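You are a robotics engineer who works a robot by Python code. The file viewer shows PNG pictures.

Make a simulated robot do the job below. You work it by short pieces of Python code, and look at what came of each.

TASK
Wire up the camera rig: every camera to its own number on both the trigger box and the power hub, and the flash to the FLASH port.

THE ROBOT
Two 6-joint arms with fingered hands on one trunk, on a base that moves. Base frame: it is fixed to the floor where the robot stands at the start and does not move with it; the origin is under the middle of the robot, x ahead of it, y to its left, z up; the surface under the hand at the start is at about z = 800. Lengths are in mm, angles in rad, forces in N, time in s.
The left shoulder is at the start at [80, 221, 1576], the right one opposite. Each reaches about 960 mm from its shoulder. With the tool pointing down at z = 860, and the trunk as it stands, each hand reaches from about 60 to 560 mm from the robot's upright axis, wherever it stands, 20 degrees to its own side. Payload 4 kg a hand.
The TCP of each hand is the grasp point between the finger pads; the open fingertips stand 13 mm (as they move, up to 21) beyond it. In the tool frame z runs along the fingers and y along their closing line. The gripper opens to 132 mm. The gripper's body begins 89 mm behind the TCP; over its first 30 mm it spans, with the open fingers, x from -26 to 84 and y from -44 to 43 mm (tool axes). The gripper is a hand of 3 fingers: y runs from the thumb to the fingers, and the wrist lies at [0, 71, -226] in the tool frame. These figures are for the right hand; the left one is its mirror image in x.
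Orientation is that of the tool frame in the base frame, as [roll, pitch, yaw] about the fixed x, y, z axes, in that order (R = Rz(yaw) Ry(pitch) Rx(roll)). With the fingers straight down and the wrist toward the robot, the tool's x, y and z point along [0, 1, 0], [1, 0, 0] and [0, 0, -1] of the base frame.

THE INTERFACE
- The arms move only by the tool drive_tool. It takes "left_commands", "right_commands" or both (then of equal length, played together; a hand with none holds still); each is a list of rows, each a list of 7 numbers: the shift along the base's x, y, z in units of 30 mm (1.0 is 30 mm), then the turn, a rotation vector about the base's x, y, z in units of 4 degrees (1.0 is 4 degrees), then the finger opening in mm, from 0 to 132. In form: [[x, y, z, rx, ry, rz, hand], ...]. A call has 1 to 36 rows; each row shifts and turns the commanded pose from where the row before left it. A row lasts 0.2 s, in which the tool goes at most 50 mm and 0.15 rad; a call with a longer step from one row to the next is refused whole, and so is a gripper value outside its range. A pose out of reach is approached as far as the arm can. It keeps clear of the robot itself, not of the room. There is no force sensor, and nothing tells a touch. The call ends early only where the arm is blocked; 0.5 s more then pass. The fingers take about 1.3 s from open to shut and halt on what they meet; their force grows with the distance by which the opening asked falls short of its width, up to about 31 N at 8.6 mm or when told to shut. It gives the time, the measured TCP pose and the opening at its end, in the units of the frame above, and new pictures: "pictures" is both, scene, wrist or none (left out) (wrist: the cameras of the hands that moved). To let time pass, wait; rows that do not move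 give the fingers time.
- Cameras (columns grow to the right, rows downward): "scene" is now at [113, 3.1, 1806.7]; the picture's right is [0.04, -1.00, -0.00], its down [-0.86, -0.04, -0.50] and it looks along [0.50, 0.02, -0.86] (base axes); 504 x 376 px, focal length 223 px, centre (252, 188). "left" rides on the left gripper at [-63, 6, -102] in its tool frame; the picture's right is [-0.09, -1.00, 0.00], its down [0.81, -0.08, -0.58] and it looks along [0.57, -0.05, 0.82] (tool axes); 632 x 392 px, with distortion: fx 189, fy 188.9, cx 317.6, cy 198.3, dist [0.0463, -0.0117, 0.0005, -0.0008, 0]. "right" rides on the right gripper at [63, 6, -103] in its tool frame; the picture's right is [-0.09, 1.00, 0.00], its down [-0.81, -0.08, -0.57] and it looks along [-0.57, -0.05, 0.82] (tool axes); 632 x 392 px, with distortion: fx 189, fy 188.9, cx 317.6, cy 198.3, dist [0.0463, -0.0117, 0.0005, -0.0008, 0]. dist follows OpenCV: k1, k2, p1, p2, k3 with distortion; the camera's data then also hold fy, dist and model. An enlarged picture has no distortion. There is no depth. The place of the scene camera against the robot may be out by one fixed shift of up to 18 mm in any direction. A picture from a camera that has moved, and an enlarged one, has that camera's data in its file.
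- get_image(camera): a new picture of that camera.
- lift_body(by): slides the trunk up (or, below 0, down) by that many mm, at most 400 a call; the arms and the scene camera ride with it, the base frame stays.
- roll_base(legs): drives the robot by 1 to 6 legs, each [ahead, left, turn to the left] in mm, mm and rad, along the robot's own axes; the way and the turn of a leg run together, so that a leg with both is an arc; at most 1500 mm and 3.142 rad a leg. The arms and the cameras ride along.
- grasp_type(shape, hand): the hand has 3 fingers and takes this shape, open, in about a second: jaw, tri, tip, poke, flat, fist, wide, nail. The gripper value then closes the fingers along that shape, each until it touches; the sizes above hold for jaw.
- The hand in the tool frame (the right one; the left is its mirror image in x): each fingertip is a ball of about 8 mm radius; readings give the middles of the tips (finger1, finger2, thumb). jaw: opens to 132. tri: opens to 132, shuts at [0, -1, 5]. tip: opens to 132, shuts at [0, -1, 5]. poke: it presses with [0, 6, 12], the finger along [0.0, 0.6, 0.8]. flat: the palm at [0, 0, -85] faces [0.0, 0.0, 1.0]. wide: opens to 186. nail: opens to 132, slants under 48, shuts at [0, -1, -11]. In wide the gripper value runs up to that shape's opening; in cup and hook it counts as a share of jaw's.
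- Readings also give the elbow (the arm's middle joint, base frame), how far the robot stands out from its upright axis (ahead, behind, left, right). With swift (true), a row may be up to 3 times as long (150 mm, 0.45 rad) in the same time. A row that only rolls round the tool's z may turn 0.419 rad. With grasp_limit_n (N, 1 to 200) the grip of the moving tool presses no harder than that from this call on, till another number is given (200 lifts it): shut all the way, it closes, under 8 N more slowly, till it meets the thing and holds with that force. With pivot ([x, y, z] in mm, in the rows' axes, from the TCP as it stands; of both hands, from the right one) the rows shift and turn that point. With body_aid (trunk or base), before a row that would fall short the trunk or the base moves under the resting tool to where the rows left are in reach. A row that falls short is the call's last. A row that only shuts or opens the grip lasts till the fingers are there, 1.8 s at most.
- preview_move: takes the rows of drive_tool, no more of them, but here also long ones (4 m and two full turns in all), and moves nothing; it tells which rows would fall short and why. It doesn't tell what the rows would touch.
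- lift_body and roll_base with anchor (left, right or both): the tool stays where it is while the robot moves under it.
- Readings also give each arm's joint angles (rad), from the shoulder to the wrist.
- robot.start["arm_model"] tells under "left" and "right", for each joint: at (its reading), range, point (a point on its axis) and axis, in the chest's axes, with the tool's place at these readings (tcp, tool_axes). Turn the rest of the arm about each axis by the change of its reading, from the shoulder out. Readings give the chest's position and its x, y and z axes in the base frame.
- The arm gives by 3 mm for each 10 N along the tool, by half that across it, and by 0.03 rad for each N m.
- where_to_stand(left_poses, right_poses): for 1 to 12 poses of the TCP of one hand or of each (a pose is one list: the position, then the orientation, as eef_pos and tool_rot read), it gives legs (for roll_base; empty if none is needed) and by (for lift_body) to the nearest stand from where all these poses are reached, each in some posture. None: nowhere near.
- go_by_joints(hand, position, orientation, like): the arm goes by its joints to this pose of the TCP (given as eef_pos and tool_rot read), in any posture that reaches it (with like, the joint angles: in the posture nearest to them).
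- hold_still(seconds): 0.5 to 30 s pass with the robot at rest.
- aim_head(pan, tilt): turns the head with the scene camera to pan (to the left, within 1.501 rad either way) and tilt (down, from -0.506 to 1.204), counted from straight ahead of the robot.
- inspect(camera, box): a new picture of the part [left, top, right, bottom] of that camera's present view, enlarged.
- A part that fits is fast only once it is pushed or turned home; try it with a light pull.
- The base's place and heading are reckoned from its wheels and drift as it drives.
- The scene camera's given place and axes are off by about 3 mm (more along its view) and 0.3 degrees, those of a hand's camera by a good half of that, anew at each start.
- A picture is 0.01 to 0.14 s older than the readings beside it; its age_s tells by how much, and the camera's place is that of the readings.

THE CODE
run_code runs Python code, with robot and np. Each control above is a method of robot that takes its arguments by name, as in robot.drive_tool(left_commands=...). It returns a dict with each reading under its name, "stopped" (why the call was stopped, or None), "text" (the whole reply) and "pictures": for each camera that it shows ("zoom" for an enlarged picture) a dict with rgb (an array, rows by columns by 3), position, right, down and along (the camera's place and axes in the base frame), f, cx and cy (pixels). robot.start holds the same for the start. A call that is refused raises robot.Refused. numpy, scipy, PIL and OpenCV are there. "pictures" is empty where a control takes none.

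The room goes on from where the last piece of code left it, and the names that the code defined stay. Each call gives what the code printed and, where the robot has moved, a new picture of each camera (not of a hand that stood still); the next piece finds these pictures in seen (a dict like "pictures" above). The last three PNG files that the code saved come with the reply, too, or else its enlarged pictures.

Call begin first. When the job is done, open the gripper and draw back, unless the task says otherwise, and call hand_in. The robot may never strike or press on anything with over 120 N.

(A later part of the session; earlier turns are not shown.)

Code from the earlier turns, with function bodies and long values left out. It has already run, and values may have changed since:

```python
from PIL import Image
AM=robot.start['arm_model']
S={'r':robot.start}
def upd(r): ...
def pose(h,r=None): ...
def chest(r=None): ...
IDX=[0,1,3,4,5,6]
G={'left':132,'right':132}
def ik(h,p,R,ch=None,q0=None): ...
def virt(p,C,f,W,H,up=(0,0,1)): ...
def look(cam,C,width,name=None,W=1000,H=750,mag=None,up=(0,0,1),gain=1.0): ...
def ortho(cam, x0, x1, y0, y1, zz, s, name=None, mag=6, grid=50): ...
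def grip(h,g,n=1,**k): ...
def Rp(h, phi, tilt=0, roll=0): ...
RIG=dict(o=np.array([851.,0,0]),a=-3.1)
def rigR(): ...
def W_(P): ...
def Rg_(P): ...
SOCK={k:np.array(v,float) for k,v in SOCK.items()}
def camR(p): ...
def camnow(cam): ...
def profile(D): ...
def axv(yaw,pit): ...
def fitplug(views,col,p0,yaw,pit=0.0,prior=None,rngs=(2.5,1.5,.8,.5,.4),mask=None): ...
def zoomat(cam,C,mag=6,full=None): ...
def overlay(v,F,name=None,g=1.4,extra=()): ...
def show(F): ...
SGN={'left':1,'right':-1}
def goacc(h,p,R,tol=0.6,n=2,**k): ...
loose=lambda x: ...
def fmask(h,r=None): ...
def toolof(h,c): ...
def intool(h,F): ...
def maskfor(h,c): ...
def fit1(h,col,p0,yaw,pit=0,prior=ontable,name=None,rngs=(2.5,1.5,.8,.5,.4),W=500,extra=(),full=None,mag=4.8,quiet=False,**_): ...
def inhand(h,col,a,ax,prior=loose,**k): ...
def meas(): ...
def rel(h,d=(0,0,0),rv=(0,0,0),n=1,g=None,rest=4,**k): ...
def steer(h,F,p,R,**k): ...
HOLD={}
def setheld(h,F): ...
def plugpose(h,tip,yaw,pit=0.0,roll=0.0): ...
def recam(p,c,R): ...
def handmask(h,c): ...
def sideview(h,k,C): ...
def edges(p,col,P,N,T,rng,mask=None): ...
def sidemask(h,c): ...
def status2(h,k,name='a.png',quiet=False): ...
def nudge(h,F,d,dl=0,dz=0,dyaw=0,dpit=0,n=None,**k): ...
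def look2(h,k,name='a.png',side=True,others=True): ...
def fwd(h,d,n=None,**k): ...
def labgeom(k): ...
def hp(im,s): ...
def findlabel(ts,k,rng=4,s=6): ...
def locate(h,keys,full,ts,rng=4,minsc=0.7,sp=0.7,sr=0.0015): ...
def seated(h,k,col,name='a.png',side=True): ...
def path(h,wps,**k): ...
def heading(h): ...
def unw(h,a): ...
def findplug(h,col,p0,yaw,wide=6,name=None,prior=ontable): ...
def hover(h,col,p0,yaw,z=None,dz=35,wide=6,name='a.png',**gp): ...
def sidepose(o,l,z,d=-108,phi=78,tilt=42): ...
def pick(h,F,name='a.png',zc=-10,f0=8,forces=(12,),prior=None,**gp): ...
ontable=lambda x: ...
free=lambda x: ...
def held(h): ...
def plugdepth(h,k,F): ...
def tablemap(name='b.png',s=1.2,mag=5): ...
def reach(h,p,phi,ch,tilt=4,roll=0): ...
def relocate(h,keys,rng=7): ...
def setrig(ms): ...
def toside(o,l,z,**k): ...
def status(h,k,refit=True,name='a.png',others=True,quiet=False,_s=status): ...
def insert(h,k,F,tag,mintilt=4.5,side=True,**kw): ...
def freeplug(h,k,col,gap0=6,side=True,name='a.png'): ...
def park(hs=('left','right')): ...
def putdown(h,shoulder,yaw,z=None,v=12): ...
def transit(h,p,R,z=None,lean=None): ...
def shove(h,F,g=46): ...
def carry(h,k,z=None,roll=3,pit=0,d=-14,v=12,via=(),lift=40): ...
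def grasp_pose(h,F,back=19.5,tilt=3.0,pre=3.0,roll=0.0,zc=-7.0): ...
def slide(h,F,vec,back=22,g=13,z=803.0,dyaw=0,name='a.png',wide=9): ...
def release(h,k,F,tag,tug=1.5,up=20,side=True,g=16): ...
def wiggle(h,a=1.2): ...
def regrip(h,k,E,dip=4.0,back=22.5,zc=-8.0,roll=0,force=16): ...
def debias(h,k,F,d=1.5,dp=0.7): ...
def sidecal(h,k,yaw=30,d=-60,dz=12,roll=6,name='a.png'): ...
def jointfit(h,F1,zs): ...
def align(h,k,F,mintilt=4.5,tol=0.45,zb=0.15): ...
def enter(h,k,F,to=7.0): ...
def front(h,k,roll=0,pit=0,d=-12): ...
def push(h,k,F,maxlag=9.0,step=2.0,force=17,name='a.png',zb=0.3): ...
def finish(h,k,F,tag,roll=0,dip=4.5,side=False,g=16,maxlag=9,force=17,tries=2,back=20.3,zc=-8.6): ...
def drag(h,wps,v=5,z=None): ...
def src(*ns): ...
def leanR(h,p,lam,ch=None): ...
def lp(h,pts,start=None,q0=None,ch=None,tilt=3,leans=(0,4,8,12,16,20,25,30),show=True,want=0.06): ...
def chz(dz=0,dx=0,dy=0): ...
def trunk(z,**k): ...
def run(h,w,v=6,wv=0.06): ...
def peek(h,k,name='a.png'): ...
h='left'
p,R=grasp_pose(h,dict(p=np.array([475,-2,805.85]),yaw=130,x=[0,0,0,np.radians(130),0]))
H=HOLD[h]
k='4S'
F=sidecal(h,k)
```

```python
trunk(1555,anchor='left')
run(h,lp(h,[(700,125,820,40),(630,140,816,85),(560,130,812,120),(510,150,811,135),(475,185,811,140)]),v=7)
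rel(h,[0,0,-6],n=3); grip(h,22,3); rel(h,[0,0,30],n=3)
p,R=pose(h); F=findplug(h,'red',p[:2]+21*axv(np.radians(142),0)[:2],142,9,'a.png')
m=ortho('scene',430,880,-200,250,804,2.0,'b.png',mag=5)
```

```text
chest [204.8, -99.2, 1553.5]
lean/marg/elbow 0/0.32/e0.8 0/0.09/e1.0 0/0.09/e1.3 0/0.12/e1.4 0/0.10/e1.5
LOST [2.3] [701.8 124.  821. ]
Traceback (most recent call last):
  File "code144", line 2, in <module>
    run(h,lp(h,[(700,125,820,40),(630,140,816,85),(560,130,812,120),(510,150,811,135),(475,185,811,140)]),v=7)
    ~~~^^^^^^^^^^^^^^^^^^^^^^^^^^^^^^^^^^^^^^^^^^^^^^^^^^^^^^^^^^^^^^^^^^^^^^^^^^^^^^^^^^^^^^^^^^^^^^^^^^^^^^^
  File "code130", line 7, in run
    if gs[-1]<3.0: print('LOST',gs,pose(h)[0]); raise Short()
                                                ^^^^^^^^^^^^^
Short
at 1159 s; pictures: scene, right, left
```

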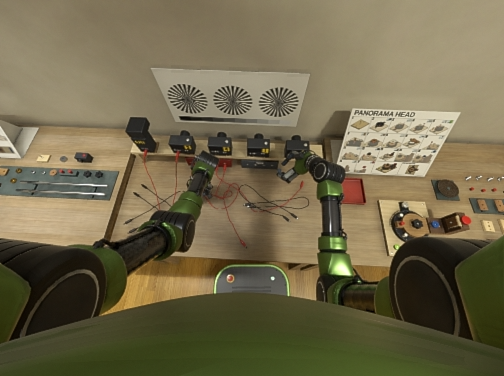

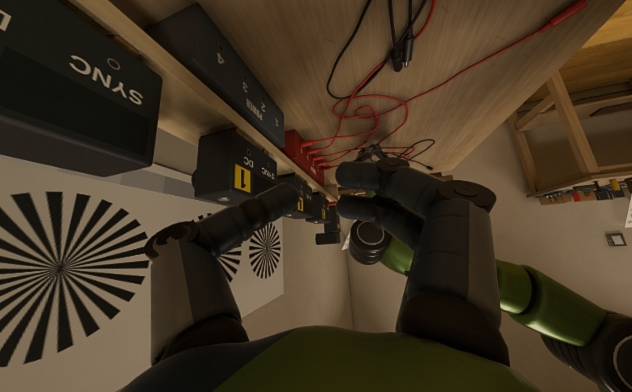

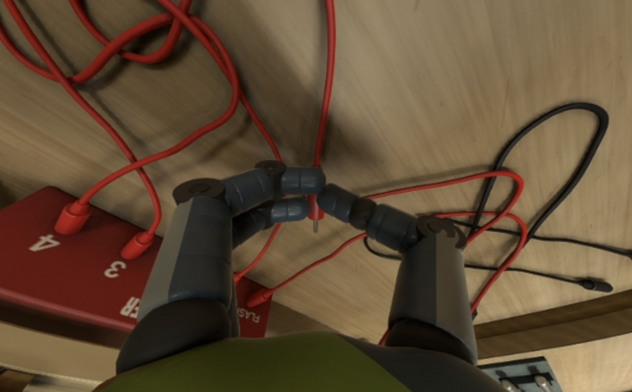

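```python
path(h,lp(h,[(675,120,812,48),(650,118,807,58)]),v=7); rel(h); print(S['r'][h+'_finger_gap'])
grip(h,22,3); rel(h,[0,0,28],n=3)
p,R=pose(h); F=findplug(h,'red',p[:2]+21*axv(np.radians(60),0)[:2],60,12,'a.png')
```

```text
lean/marg/elbow 0/0.27/e0.9 0/0.21/e0.9
2.3
red shoulder [655.64 141.6  805.68] yaw 52.2 pit -0.2 n 217/218 sd [0.04 0.06 0.09] {0: (50, 0.01), 1: (49, -0.07), 2: (54, -0.05), 3: (16, 0.01), 4: (8, -0.07), 5: (18, -0.05), 6: (22, -0.03)}
at 1165 s; pictures: scene, left, a.png
```

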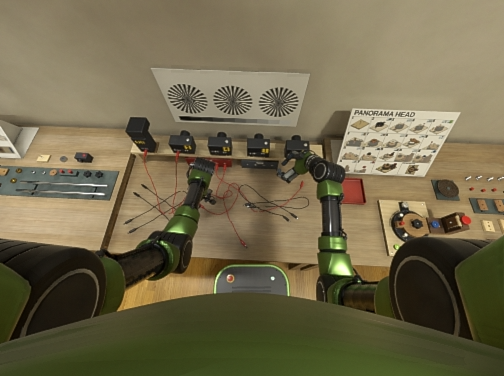

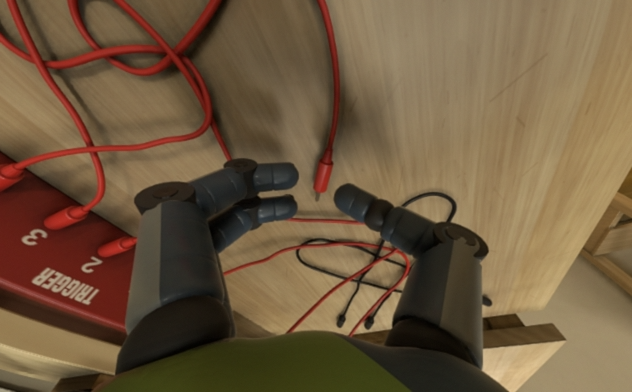

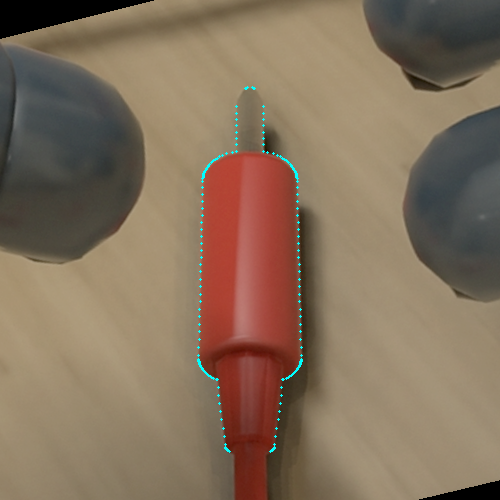

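```python
F=pick(h,F,back=14,tilt=1.5,pre=0.5)
print(S['r'][h+'_fingertips'])
run(h,lp(h,[(610,140,813,85),(560,135,812,120),(510,150,811,135),(475,185,811,140)]),v=7)
H=HOLD[h]; Fb=inhand(h,'red',H['a'],H['axt']); print(S['r'][h+'_fingertips'])
m=ortho('scene',430,880,-200,250,804,2.0,'b.png',mag=5)
```

```text
above [14.21 -0.91 -1.38] [655.57 140.82 805.41] 199
down [13.16 -1.09 -6.78] 192 zmid -7.2
gaps [10.9, 9.9, 9.7]
  in tool [13.42 -0.24 -7.49] yaw 0.5 dip 0.4 tip [26.52 -0.11 -7.39] n 125 | world [656.06 140.88 814.47] 51.2 1.0
  zmid -7.6
[[-11.8, 11.0, -11.5], [11.8, 11.2, -10.5], [0.2, -12.3, -14.2]]
lean/marg/elbow 0/0.08/e1.1 0/0.09/e1.3 0/0.12/e1.4 0/0.10/e1.5
gaps [9.7, 9.0, 9.0, 8.9] [474.2 187.4 811.3]
  in tool [13.42 -0.19 -7.09] yaw 0.8 dip 1.1 tip [26.51  0.01 -6.84] n 123 | world [463.4  195.09 817.65] 139.0 1.9
[[-11.8, 11.0, -11.5], [11.8, 11.2, -10.5], [0.2, -12.3, -14.2]]
at 1186 s; pictures: scene, left, a.png, b.png
```

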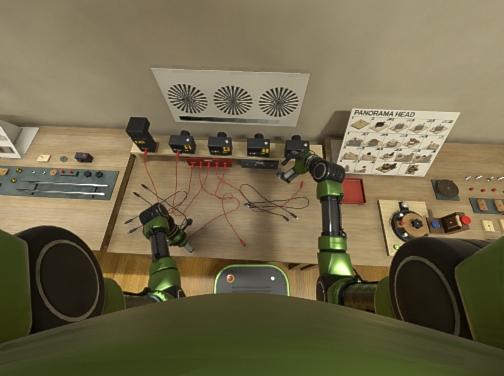

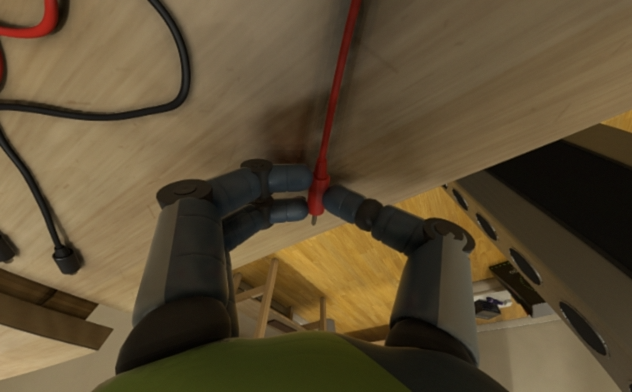

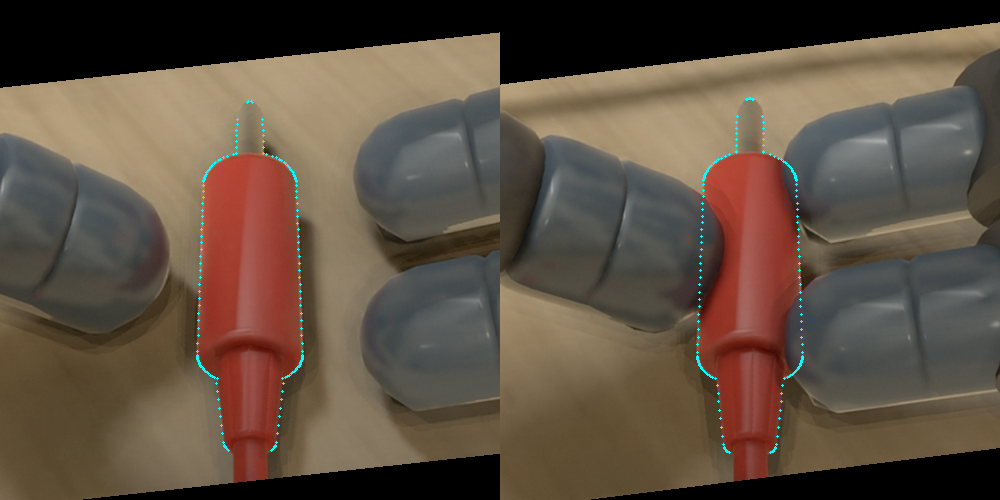

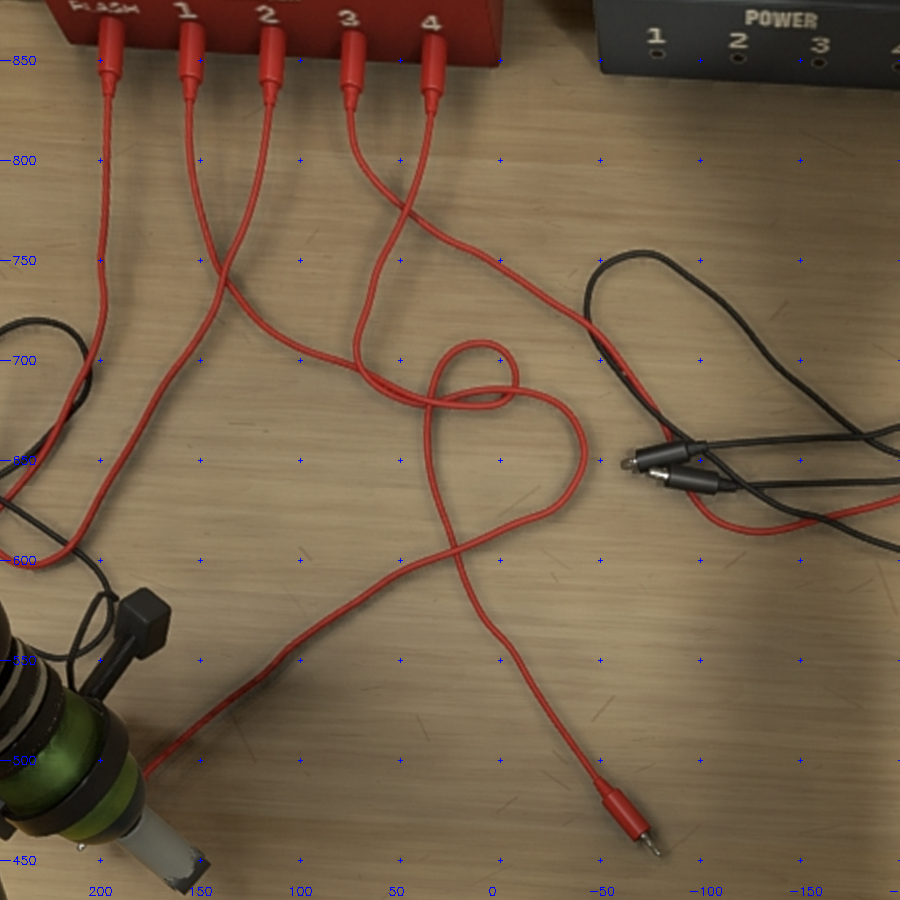

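```python
setheld(h,Fb)
run(h,lp(h,[(520,190,828,115),(585,175,850,80),(660,130,885,45),(740,80,920,12)]),v=9,wv=0.07)
H=HOLD[h]; Fb=inhand(h,'red',H['a'],H['axt']); setheld(h,Fb)
trunk(1500,anchor='left')
toside('right',SOCK[k][1]-285,945,phi=80)
F=sidecal(h,k,yaw=25)
```

```text
lean/marg/elbow 8/0.12/e1.5 8/0.08/e1.5 4/0.08/e1.4 0/0.14/e1.2
gaps [8.9, 8.9, 7.3, 6.9] [742.   79.7 920.3]
  in tool [14.35 -0.11 -5.11] yaw 0.7 dip -1.7 tip [27.44  0.04 -5.51] n 122 | world [754.19  81.8  926.04] 11.2 5.1
chest [203.8, -98.7, 1504.0]
  in tool [14.25 -0.36 -5.19] yaw 0.5 dip -2.0 tip [27.35 -0.25 -5.64] n 123 | world [782.37  50.97 936.15] -28.4 0.5
  depth corr [-0.45 -0.87 -0.12]
4S tip(d,l,z) [-60.15 -14.35  11.73] yaw -24.9 pit -0.3 n 109 side 56 | mono [-59.9  -14.48  11.43] 0.4 | slip [-0.29  0.02 -0.45] rings 4S 4D 2D 4s 4d t2 2d t1 tf 10
hold [13.97 -0.35 -5.63] dip -1.2
at 1205 s; pictures: scene, right, left, a.png
```

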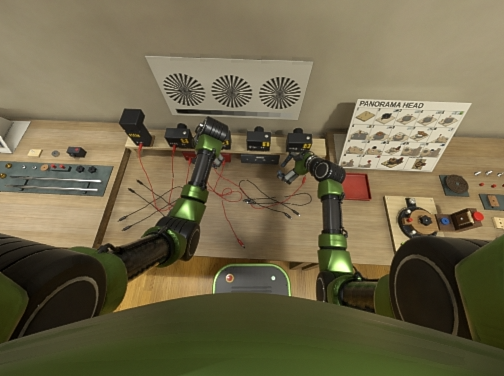

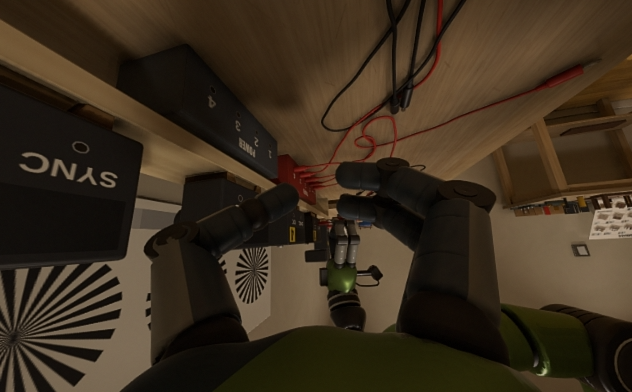

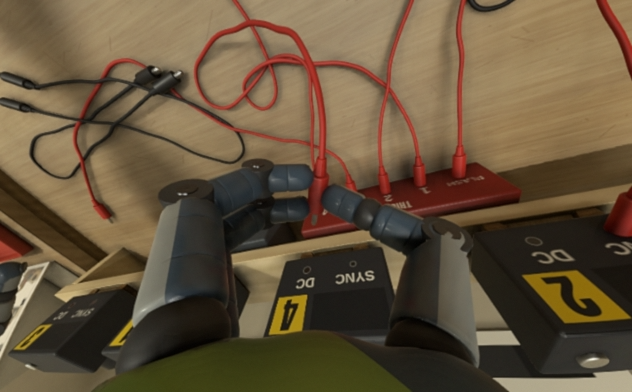

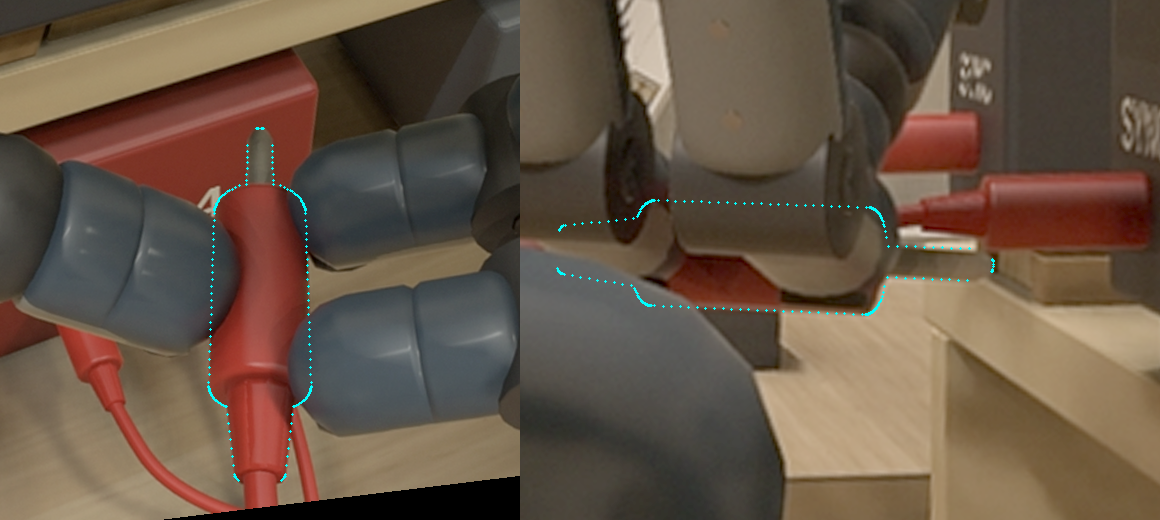

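```python
F=front(h,k); F=align(h,k,F,mintilt=-0.7); F=enter(h,k,F,to=5.5)
```

```text
4S [-11.35   0.6    1.32] y-0.5 p0.1 8
dip -1.2, plug pitch 0.5
4S [-1.2   0.25  0.76] y0.2 p0.8 5
4S [-0.92 -0.06 -0.31] y0.2 p0.5 7
4S [-1.91  0.57 -0.1 ] y0.2 p0.5 7
4S [-1.81  0.21  0.08] y0.1 p0.5 6
4S [ 2.35 -0.55  0.3 ] y0.2 p0.6 8
4S [ 4.05 -0.52  1.09] y0.1 p0.6 4
plug depth 2.2, 3.7 n 99
at 1217 s; pictures: scene, left, a.png
```

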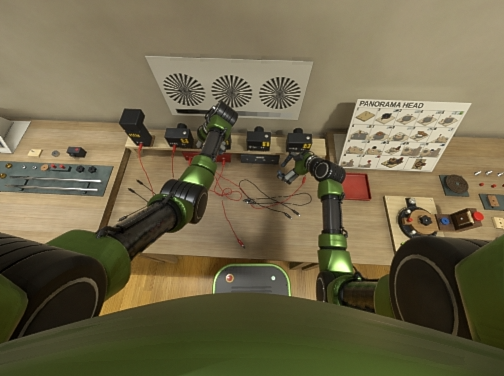

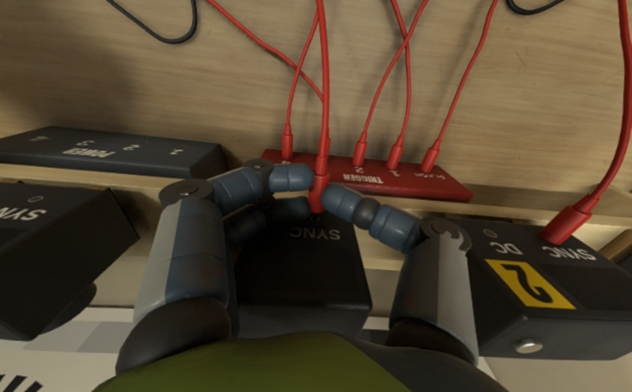

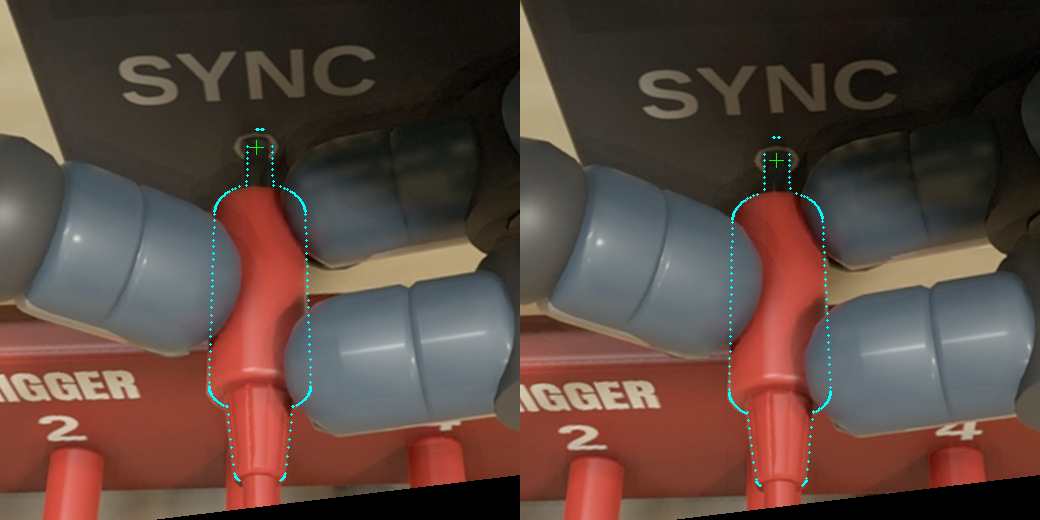

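```python
fwd(h,2.0); F=peek(h,k); cmd=7.5
if 13.1-F['E']['gap']<4.6:
    fwd(h,1.5); F=peek(h,k); cmd+=1.5
assert 13.1-F['E']['gap']>3.8
F['cmd']=cmd; E=finish(h,k,F,'C')
```

```text
hand [ 5.89 -0.64  0.64] plug depth 5.1 yaw 1.0 pit 0.0 n 95 grip 5.5
plug [-4.44  0.12 -2.76] yaw -1.1 pit 21.0 n 188
Traceback (most recent call last):
  File "code149", line 5, in <module>
    F['cmd']=cmd; E=finish(h,k,F,'C')
                    ~~~~~~^^^^^^^^^^^
  File "code97", line 22, in finish
    assert E['n']>90 and DIM[col]['Lp']-E['gap']>2 and abs(E['pit'])<9
           ^^^^^^^^^^^^^^^^^^^^^^^^^^^^^^^^^^^^^^^^^^^^^^^^^^^^^^^^^^^
AssertionError
at 1222 s; pictures: scene, left, a.png
```

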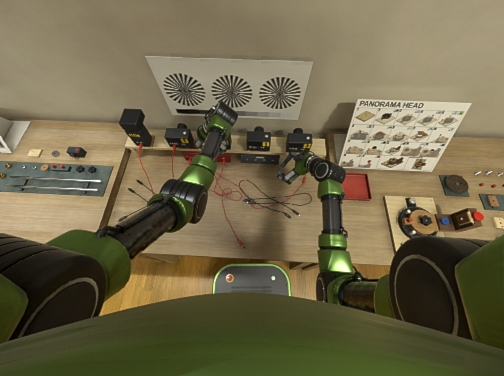

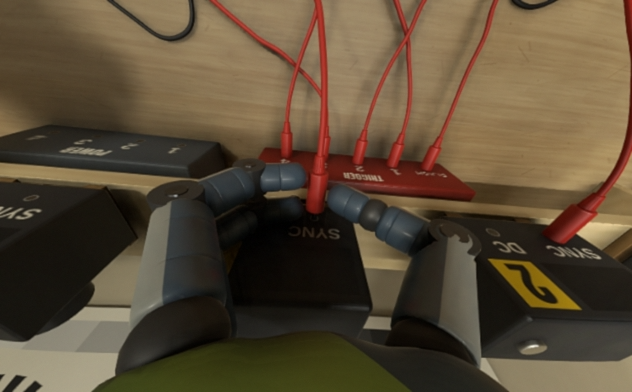

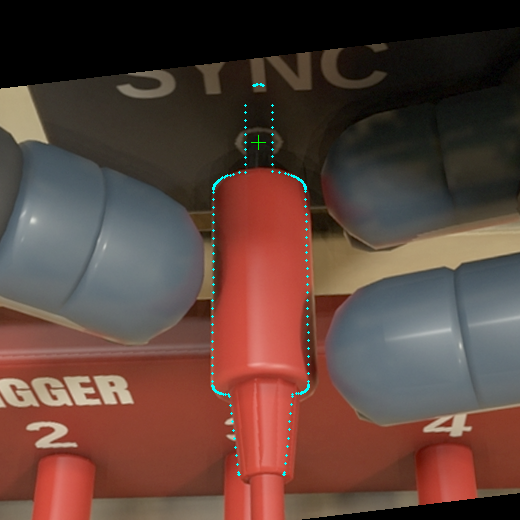

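```python
E=S['E']
zs,rk,dx=sideview(h,k,E['p']-15*E['ax']); cs=np.array(zs['position']); C=E['p']-10*E['ax']
vs=virt(zs,C,1000*np.linalg.norm(C-cs)/80,1000,700); Image.fromarray(overlay(vs,E,extra=[W_(SOCK[k])],g=1.7)).save('a.png')
print(Rg_(pose(h)[0])-SOCK[k])
```

```text
[-22.23  -0.37  -6.72]
at 1222 s; pictures: a.png
```

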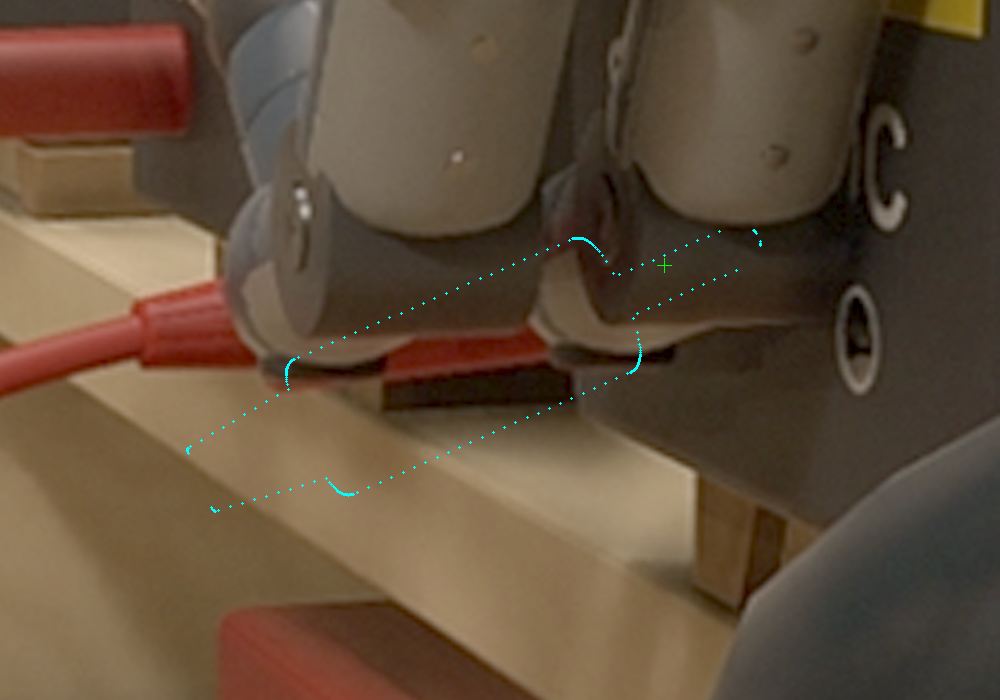

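```python
def freeplug(h,k,col,gap0=6,side=True,name='a.png',pit0=0.03,psd=0.012):
    """pose of a plug that sticks in socket k, fingers open"""
    F=status(h,k,refit=False,name=None,quiet=True); full=camnow(h); n=rigR()[:,0]; S0=W_(SOCK[k]); c=F['zoom']['position']; Rc=camR(F['zoom'])
    zp=recam(zoomat(h,S0-(gap0+16)*n,4.5,full),c,Rc); views=[zp]; m1=maskfor(h,zp); cs=np.zeros(3)
    if side: zs,_,_=sideview(h,k,S0-20*n); views.append(zs); cs=np.array(zs['position']); m2=sidemask(h,zp)
    def mk(P,C): return m2(P,C)*(mk.T!=3)*(mk.T!=4)*2 if np.allclose(C,cs) else m1(P,C)*(mk.T!=3)*(mk.T!=4)
    def pr(x):
        ax=rigR().T@axv(x[3],x[4]); q=Rg_(x[:3])-SOCK[k]; q=q+ax*(2-q[0])/ax[0]; return np.array([q[1]/0.2,q[2]/0.15,(x[3]-np.radians(RIG['a']))/0.06,(x[4]-pit0)/psd])
    best=None
    for g in (gap0-1.5,gap0,gap0+1.5):
        for pt in (0,0.06):
            E=fitplug(views,col,S0-g*n-[0,0,(g+2)*pt],np.radians(RIG['a']),pt,prior=pr,mask=mk,rngs=(1.5,1,.6,.4))
            E['sc']=E['n']-(100 if abs(E['pit'])>9 else 0)
            if best is None or E['sc']>best['sc']: best=E
    E=best; E['zoom']=zp; E['gap']=-(Rg_(E['p'])-SOCK[k])[0]; print('plug',Rg_(E['p'])-SOCK[k],'yaw %.1f pit %.1f n %d'%(E['yaw']-RIG['a'],E['pit'],E['n']))
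    C=E['p']-10*E['ax']; im=overlay(virt(zp,C,520*np.linalg.norm(C-c)/65,520,520,up=n),E,extra=[S0])
    if side: im=np.hstack([im,overlay(virt(zs,C,640*np.linalg.norm(C-cs)/70,640,520),E,extra=[S0],g=1.7)])
    Image.fromarray(im).save(name); return E
E=freeplug(h,k,'red',8,side=False,name='b.png')
E=freeplug(h,k,'red',8,side=True,pit0=0.06)
```

```text
plug [-7.71 -0.08 -0.4 ] yaw 1.3 pit 1.5 n 144
plug [-7.06 -0.03 -0.95] yaw 1.1 pit 4.2 n 190
at 1222 s; pictures: b.png, a.png
```

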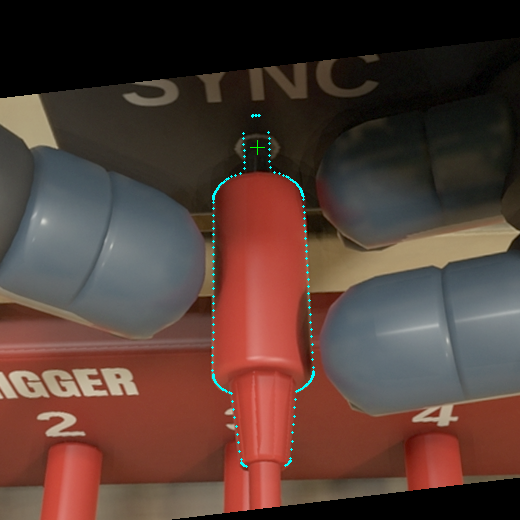

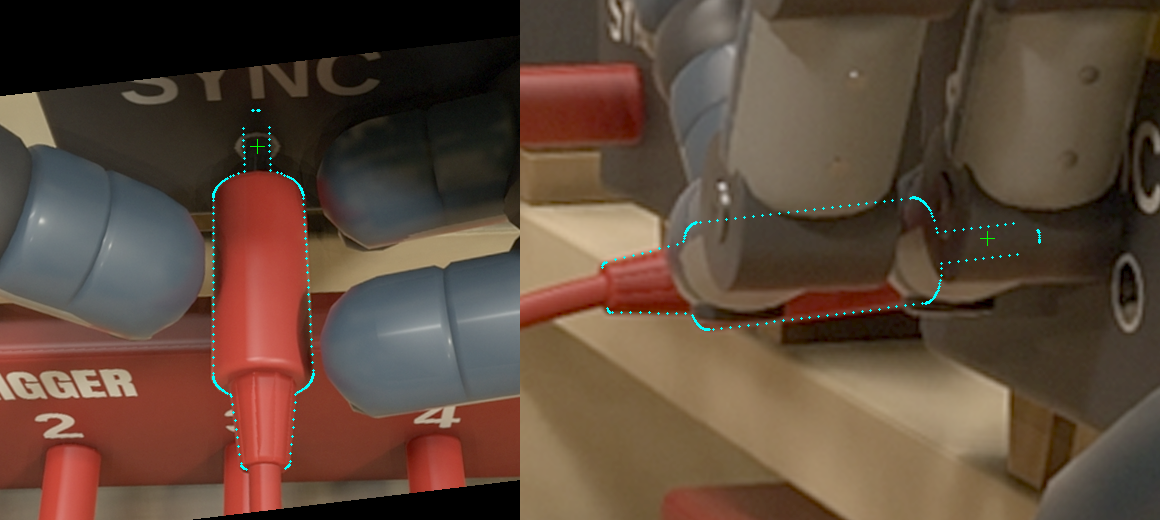

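```python
def home(h,k,E,tag,roll=0,dip=4.5,side=False,g=16,maxlag=9,force=17,back=20.3,zc=-8.6,tries=2):
    F=regrip(h,k,E,dip=dip,roll=roll,back=back if E['gap']>2 else 23,zc=zc,force=14); F=push(h,k,F,maxlag=maxlag,force=force); S['F']=F
    if F['E']['gap']<0.3: return release(h,k,F,tag,side=side,g=g)
    return finish(h,k,F,tag,roll=roll,dip=dip,side=side,g=g,maxlag=maxlag,force=force,tries=tries,back=back,zc=zc)
E=home(h,k,E,'C',dip=3,side=True)
```

```text
hold [19.98 -1.55 -7.03] gap 6.8
4S [ 5.8  -0.52  0.29] y-0.1 p0.1 7
cmd 7.8 hand [ 6.97 -0.05 -0.01] gap 6.2 yaw 2.1 n 85 grip 6.4
cmd 9.8 hand [7.57 0.35 0.55] gap 5.5 yaw 1.4 n 80 grip 6.4
cmd 11.8 hand [8.63 0.11 0.24] gap 4.8 yaw 1.8 n 81 grip 6.4
cmd 13.8 hand [9.6  0.18 0.03] gap 4.1 yaw 1.5 n 84 grip 6.4
cmd 15.8 hand [10.73  0.57  0.17] gap 3.2 yaw 1.0 n 84 grip 6.6
cmd 17.8 hand [13.97  0.93  0.12] gap -0.3 yaw 0.6 n 78 grip 6.6
home
after light pull, hand [13.19  1.02  0.58]
4S shoulder [0.08 0.01 0.15] yaw 0.1 pit -0.1 n 143 2D 4s 4d t3 t2 2d
at 1245 s; pictures: scene, left, a.png
```

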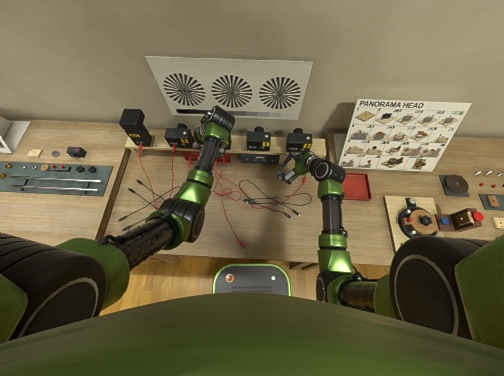

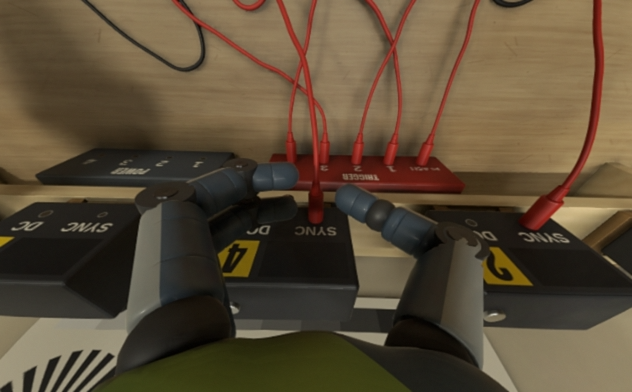

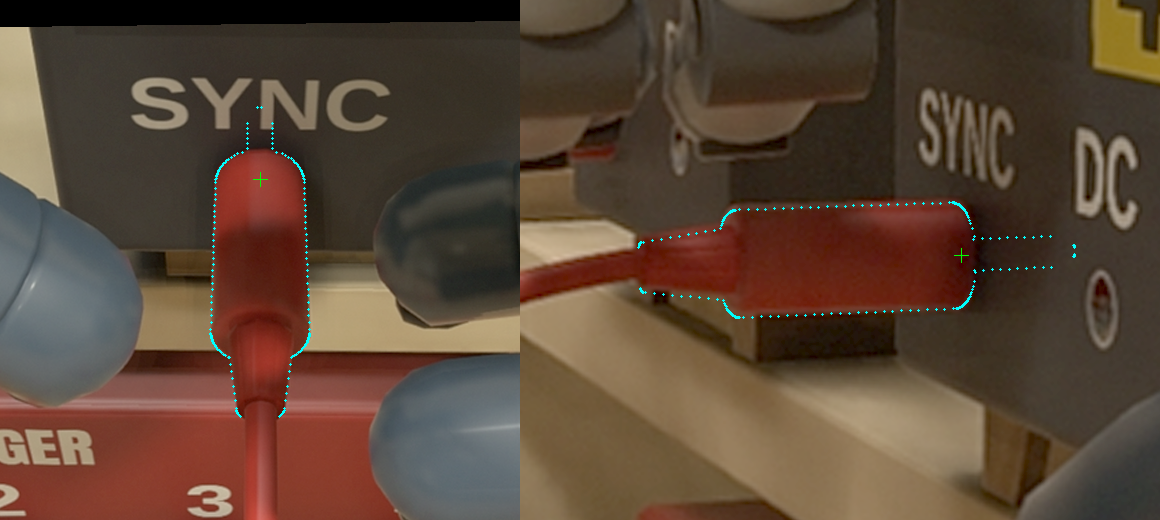

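```python
park()
m=ortho('scene',420,890,-430,250,804,2.0,'b.png',mag=6)
```

```text
at 1258 s; pictures: scene, right, left, b.png
```

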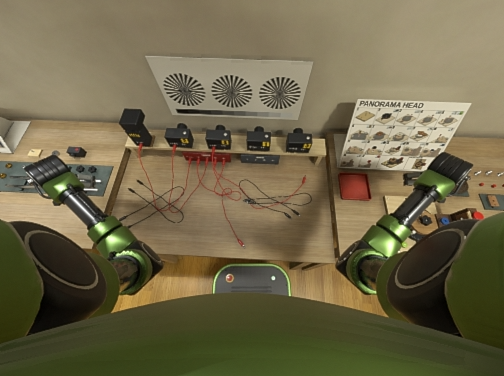

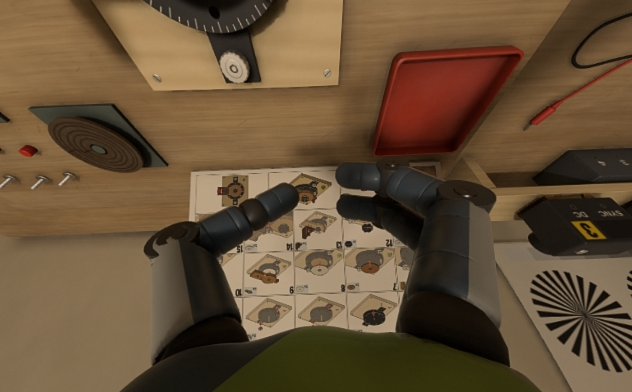

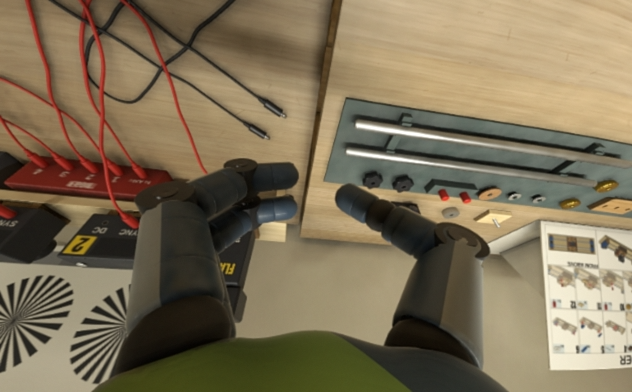

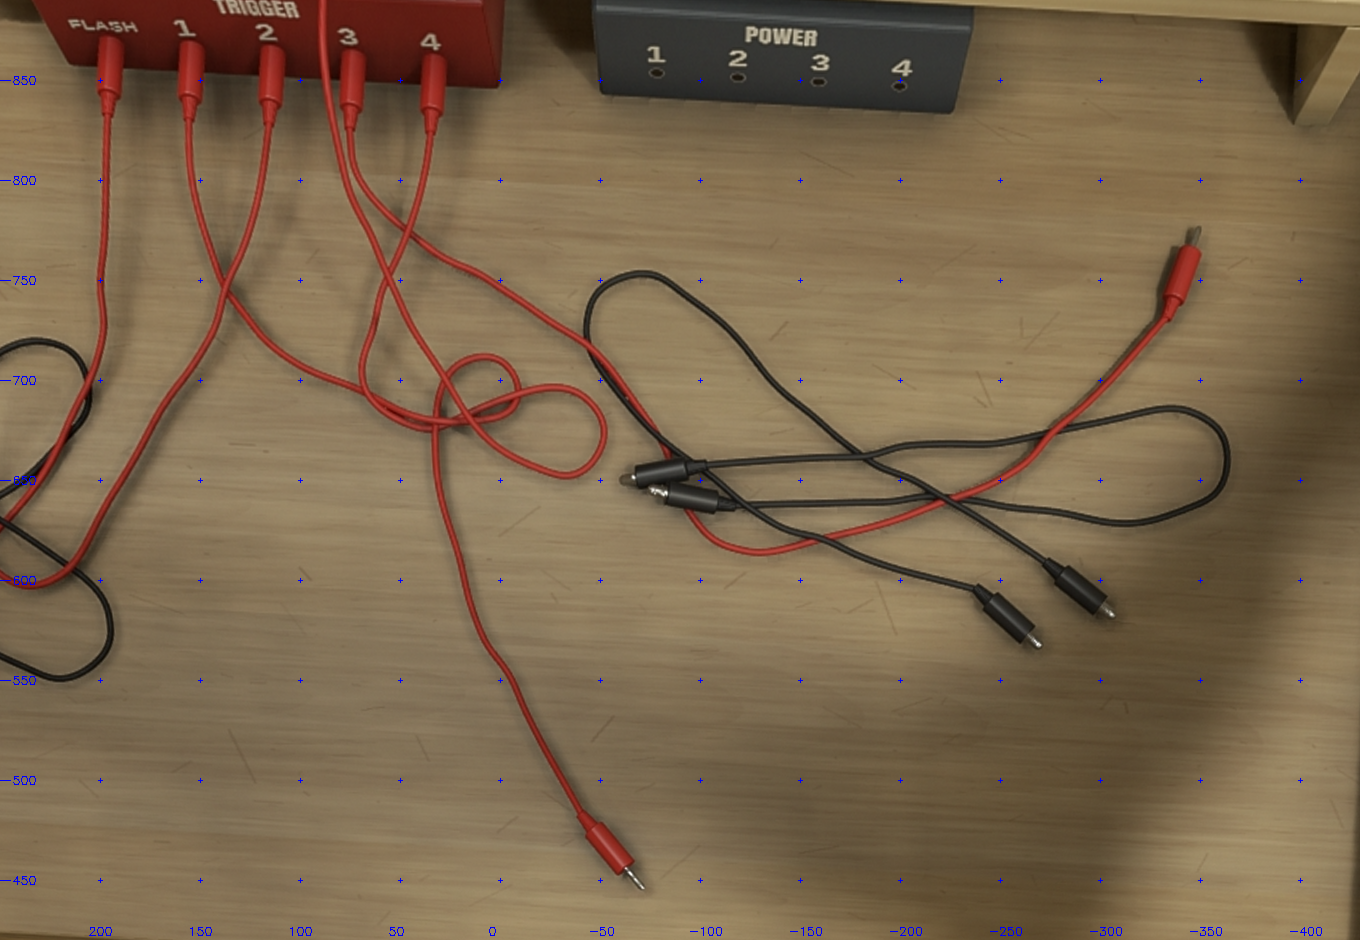

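```python
def reach2(h,p,R,ch):
    q0=np.array([-0.17,0.43,0,1.2,-0.75,-1.61,-1.39]) if h=='right' else np.array([-0.17,0.43,0,1.2,-0.75,-1.61,-1.39])
    q,e,m=ik(h,np.array(p,float),R,ch,q0); rg=np.array(AM[h]['range']); mm=np.minimum(q-rg[:,0],rg[:,1]-q); mm[3]=q[3]-0.15
    return '%5.2f'%mm[IDX].min() if e<1 else '   --'
cp,cR=chest()
for hh,by in (('left',-97),('left',-140),('right',-97),('right',0),('right',100)):
    for cz in (1380,1430,1490):
        print(hh,by,cz,' '.join(kk+reach2(hh,W_(SOCK[kk]+[-20,0,-7]),Rp(hh,-8 if hh=='left' else 0,4.5),(np.array([cp[0],by,cz]),cR)) for kk in ('P1','P2','P3','P4','2D','4D','1S','1D','3S','3D')))
```

```text
left -97 1380 P1 0.32 P2 0.33 P3 0.38 P4   -- 2D 0.31 4D 0.14 1S 0.08 1D 0.08 3S   -- 3D   --
left -97 1430 P1 0.47 P2 0.12 P3   -- P4   -- 2D 0.41 4D 0.24 1S 0.19 1D 0.20 3S   -- 3D   --
left -97 1490 P1   -- P2   -- P3   -- P4   -- 2D 0.54 4D 0.37 1S 0.34 1D 0.38 3S   -- 3D   --
left -140 1380 P1 0.32 P2 0.31 P3 0.32 P4 0.36 2D 0.36 4D 0.17 1S 0.08 1D 0.07 3S 0.15 3D   --
left -140 1430 P1 0.46 P2 0.46 P3 0.26 P4   -- 2D 0.46 4D 0.27 1S 0.19 1D 0.18 3S   -- 3D   --
left -140 1490 P1   -- P2   -- P3   -- P4   -- 2D 0.60 4D 0.40 1S 0.33 1D 0.33 3S   -- 3D   --
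right -97 1380 P1 0.29 P2 0.25 P3 0.25 P4 0.26 2D   -- 4D 0.15 1S 0.02 1D 0.02 3S 0.10 3D 0.14
right -97 1430 P1   -- P2 0.42 P3 0.39 P4 0.39 2D   -- 4D   -- 1S 0.12 1D 0.12 3S 0.20 3D 0.24
right -97 1490 P1   -- P2   -- P3   -- P4 0.31 2D   -- 4D   -- 1S 0.28 1D 0.27 3S 0.33 3D 0.37
right 0 1380 P1 0.27 P2 0.28 P3 0.30 P4 0.34 2D   -- 4D 0.04 1S 0.05 1D 0.08 3S 0.20 3D 0.25
right 0 1430 P1 0.41 P2 0.41 P3 0.43 P4 0.46 2D   -- 4D 0.15 1S 0.15 1D 0.18 3S 0.30 3D 0.35
right 0 1490 P1   -- P2 0.32 P3 0.49 P4 0.58 2D   -- 4D 0.34 1S 0.29 1D 0.31 3S 0.43 3D 0.48
right 100 1380 P1 0.33 P2 0.36 P3 0.40 P4 0.45 2D 0.13 4D 0.05 1S 0.14 1D 0.18 3S 0.32 3D 0.38
right 100 1430 P1 0.45 P2 0.48 P3 0.52 P4 0.57 2D   -- 4D 0.16 1S 0.24 1D 0.28 3S 0.43 3D 0.49
right 100 1490 P1 0.48 P2 0.56 P3 0.61 P4 0.64 2D   -- 4D 0.30 1S 0.37 1D 0.41 3S 0.56 3D 0.62
at 1258 s; pictures: none, as the robot has not moved
```

```python
trunk(1500)
print(S['r']['robot x, y, heading'],S['r']['stands out'])
r=upd(robot.roll_base(legs=[[0,147,0]])); print(r['stopped'],r['robot x, y, heading'])
by=S['r']['robot x, y, heading'][1]
for hh in ('left','right'):
    path(hh,transit(hh,[700,by+SGN[hh]*200-(60 if hh=='right' else 110),965],Rp(hh,-4,22))); rel(hh)
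ms=[relocate(hh,list(SOCK)) for hh in ('left','right')]
```

```text
chest [203.8, -99.1, 1495.7]
[200.4, -97.6, -0.004] [469.0, 290.0, 680.0, 671.0]
None [199.0, 45.3, -0.01]
left P1 P2 P3 P4 2D 1S 1D t1 p3 p4 2s 2d 4s shift [ 0.01 -2.18 -0.41] rot [-0.07 -0.02 -0.01]
right P1 P4 4D 3S tf t1 t2 t3 p4 4s 4d 1d 3s shift [-0.35 -3.17  0.04] rot [ 0.03  0.03 -0.17]
at 1273 s; pictures: scene, right, left, 2899_zoom.png, 2900_zoom.png, 2901_zoom.png
```

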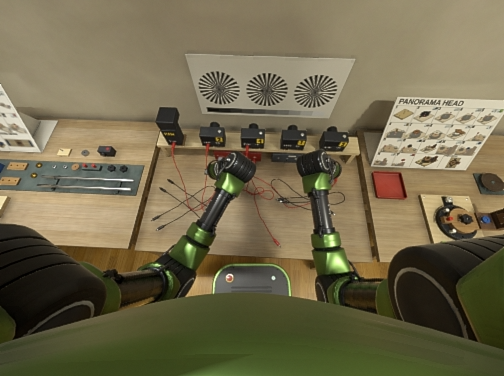

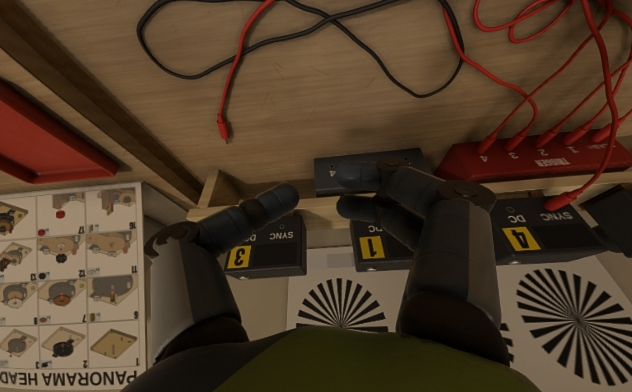

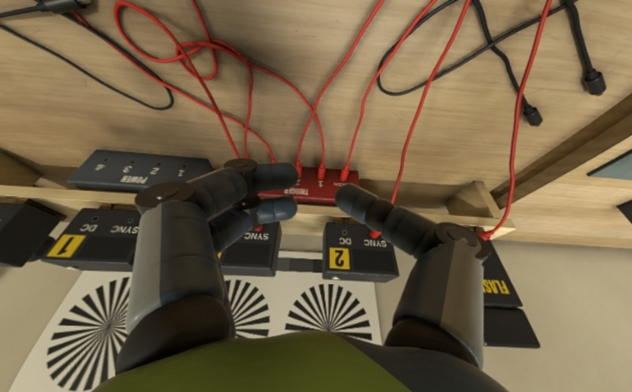

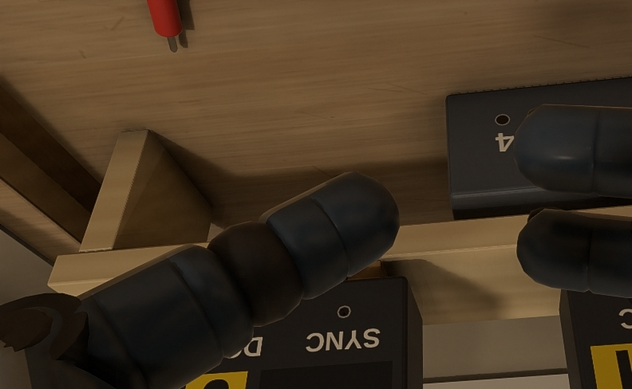

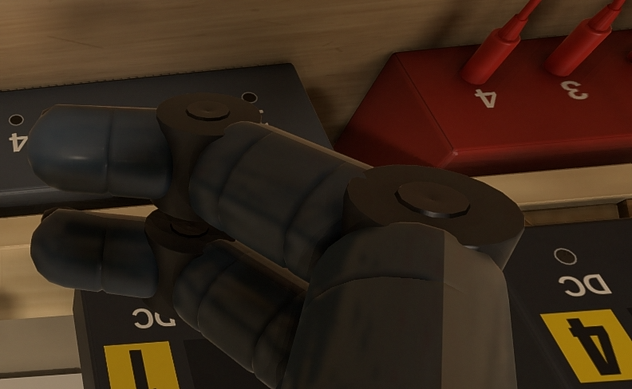

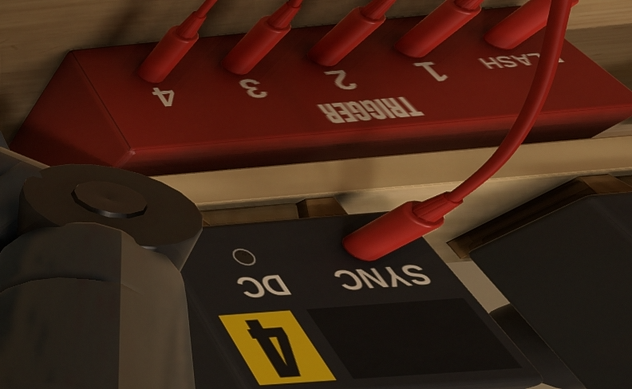

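```python
setrig(ms)
park(('right',))
h='left'; G[h]=22
pts=[(680,0,930,40),(660,-80,880,80),(655,-88,835,88),(655,-88,800,88)]
for dz in (0,30,60): w=lp(h,pts,ch=chz(dz))
w=lp(h,pts[:3]); path(h,w); rel(h)
m=ortho(h,600,700,-140,-30,808,9,'b.png',mag=4,grid=10)
```

```text
{'o': array([852.99,  -0.99,  -0.57]), 'a': np.float64(-3.684401220430443)}
lean/marg/elbow 30/0.09/e1.6 16/0.07/e1.2 4/0.17/e0.6 8/0.22/e0.4
lean/marg/elbow 25/0.09/e1.5 8/0.08/e0.8 8/0.30/e0.5 16/0.33/e0.5
lean/marg/elbow 20/0.11/e1.3 4/0.11/e0.3 12/0.08/e0.3 25/0.35/e0.5
lean/marg/elbow 30/0.09/e1.6 16/0.07/e1.2 4/0.17/e0.6
at 1284 s; pictures: scene, right, left, b.png
```

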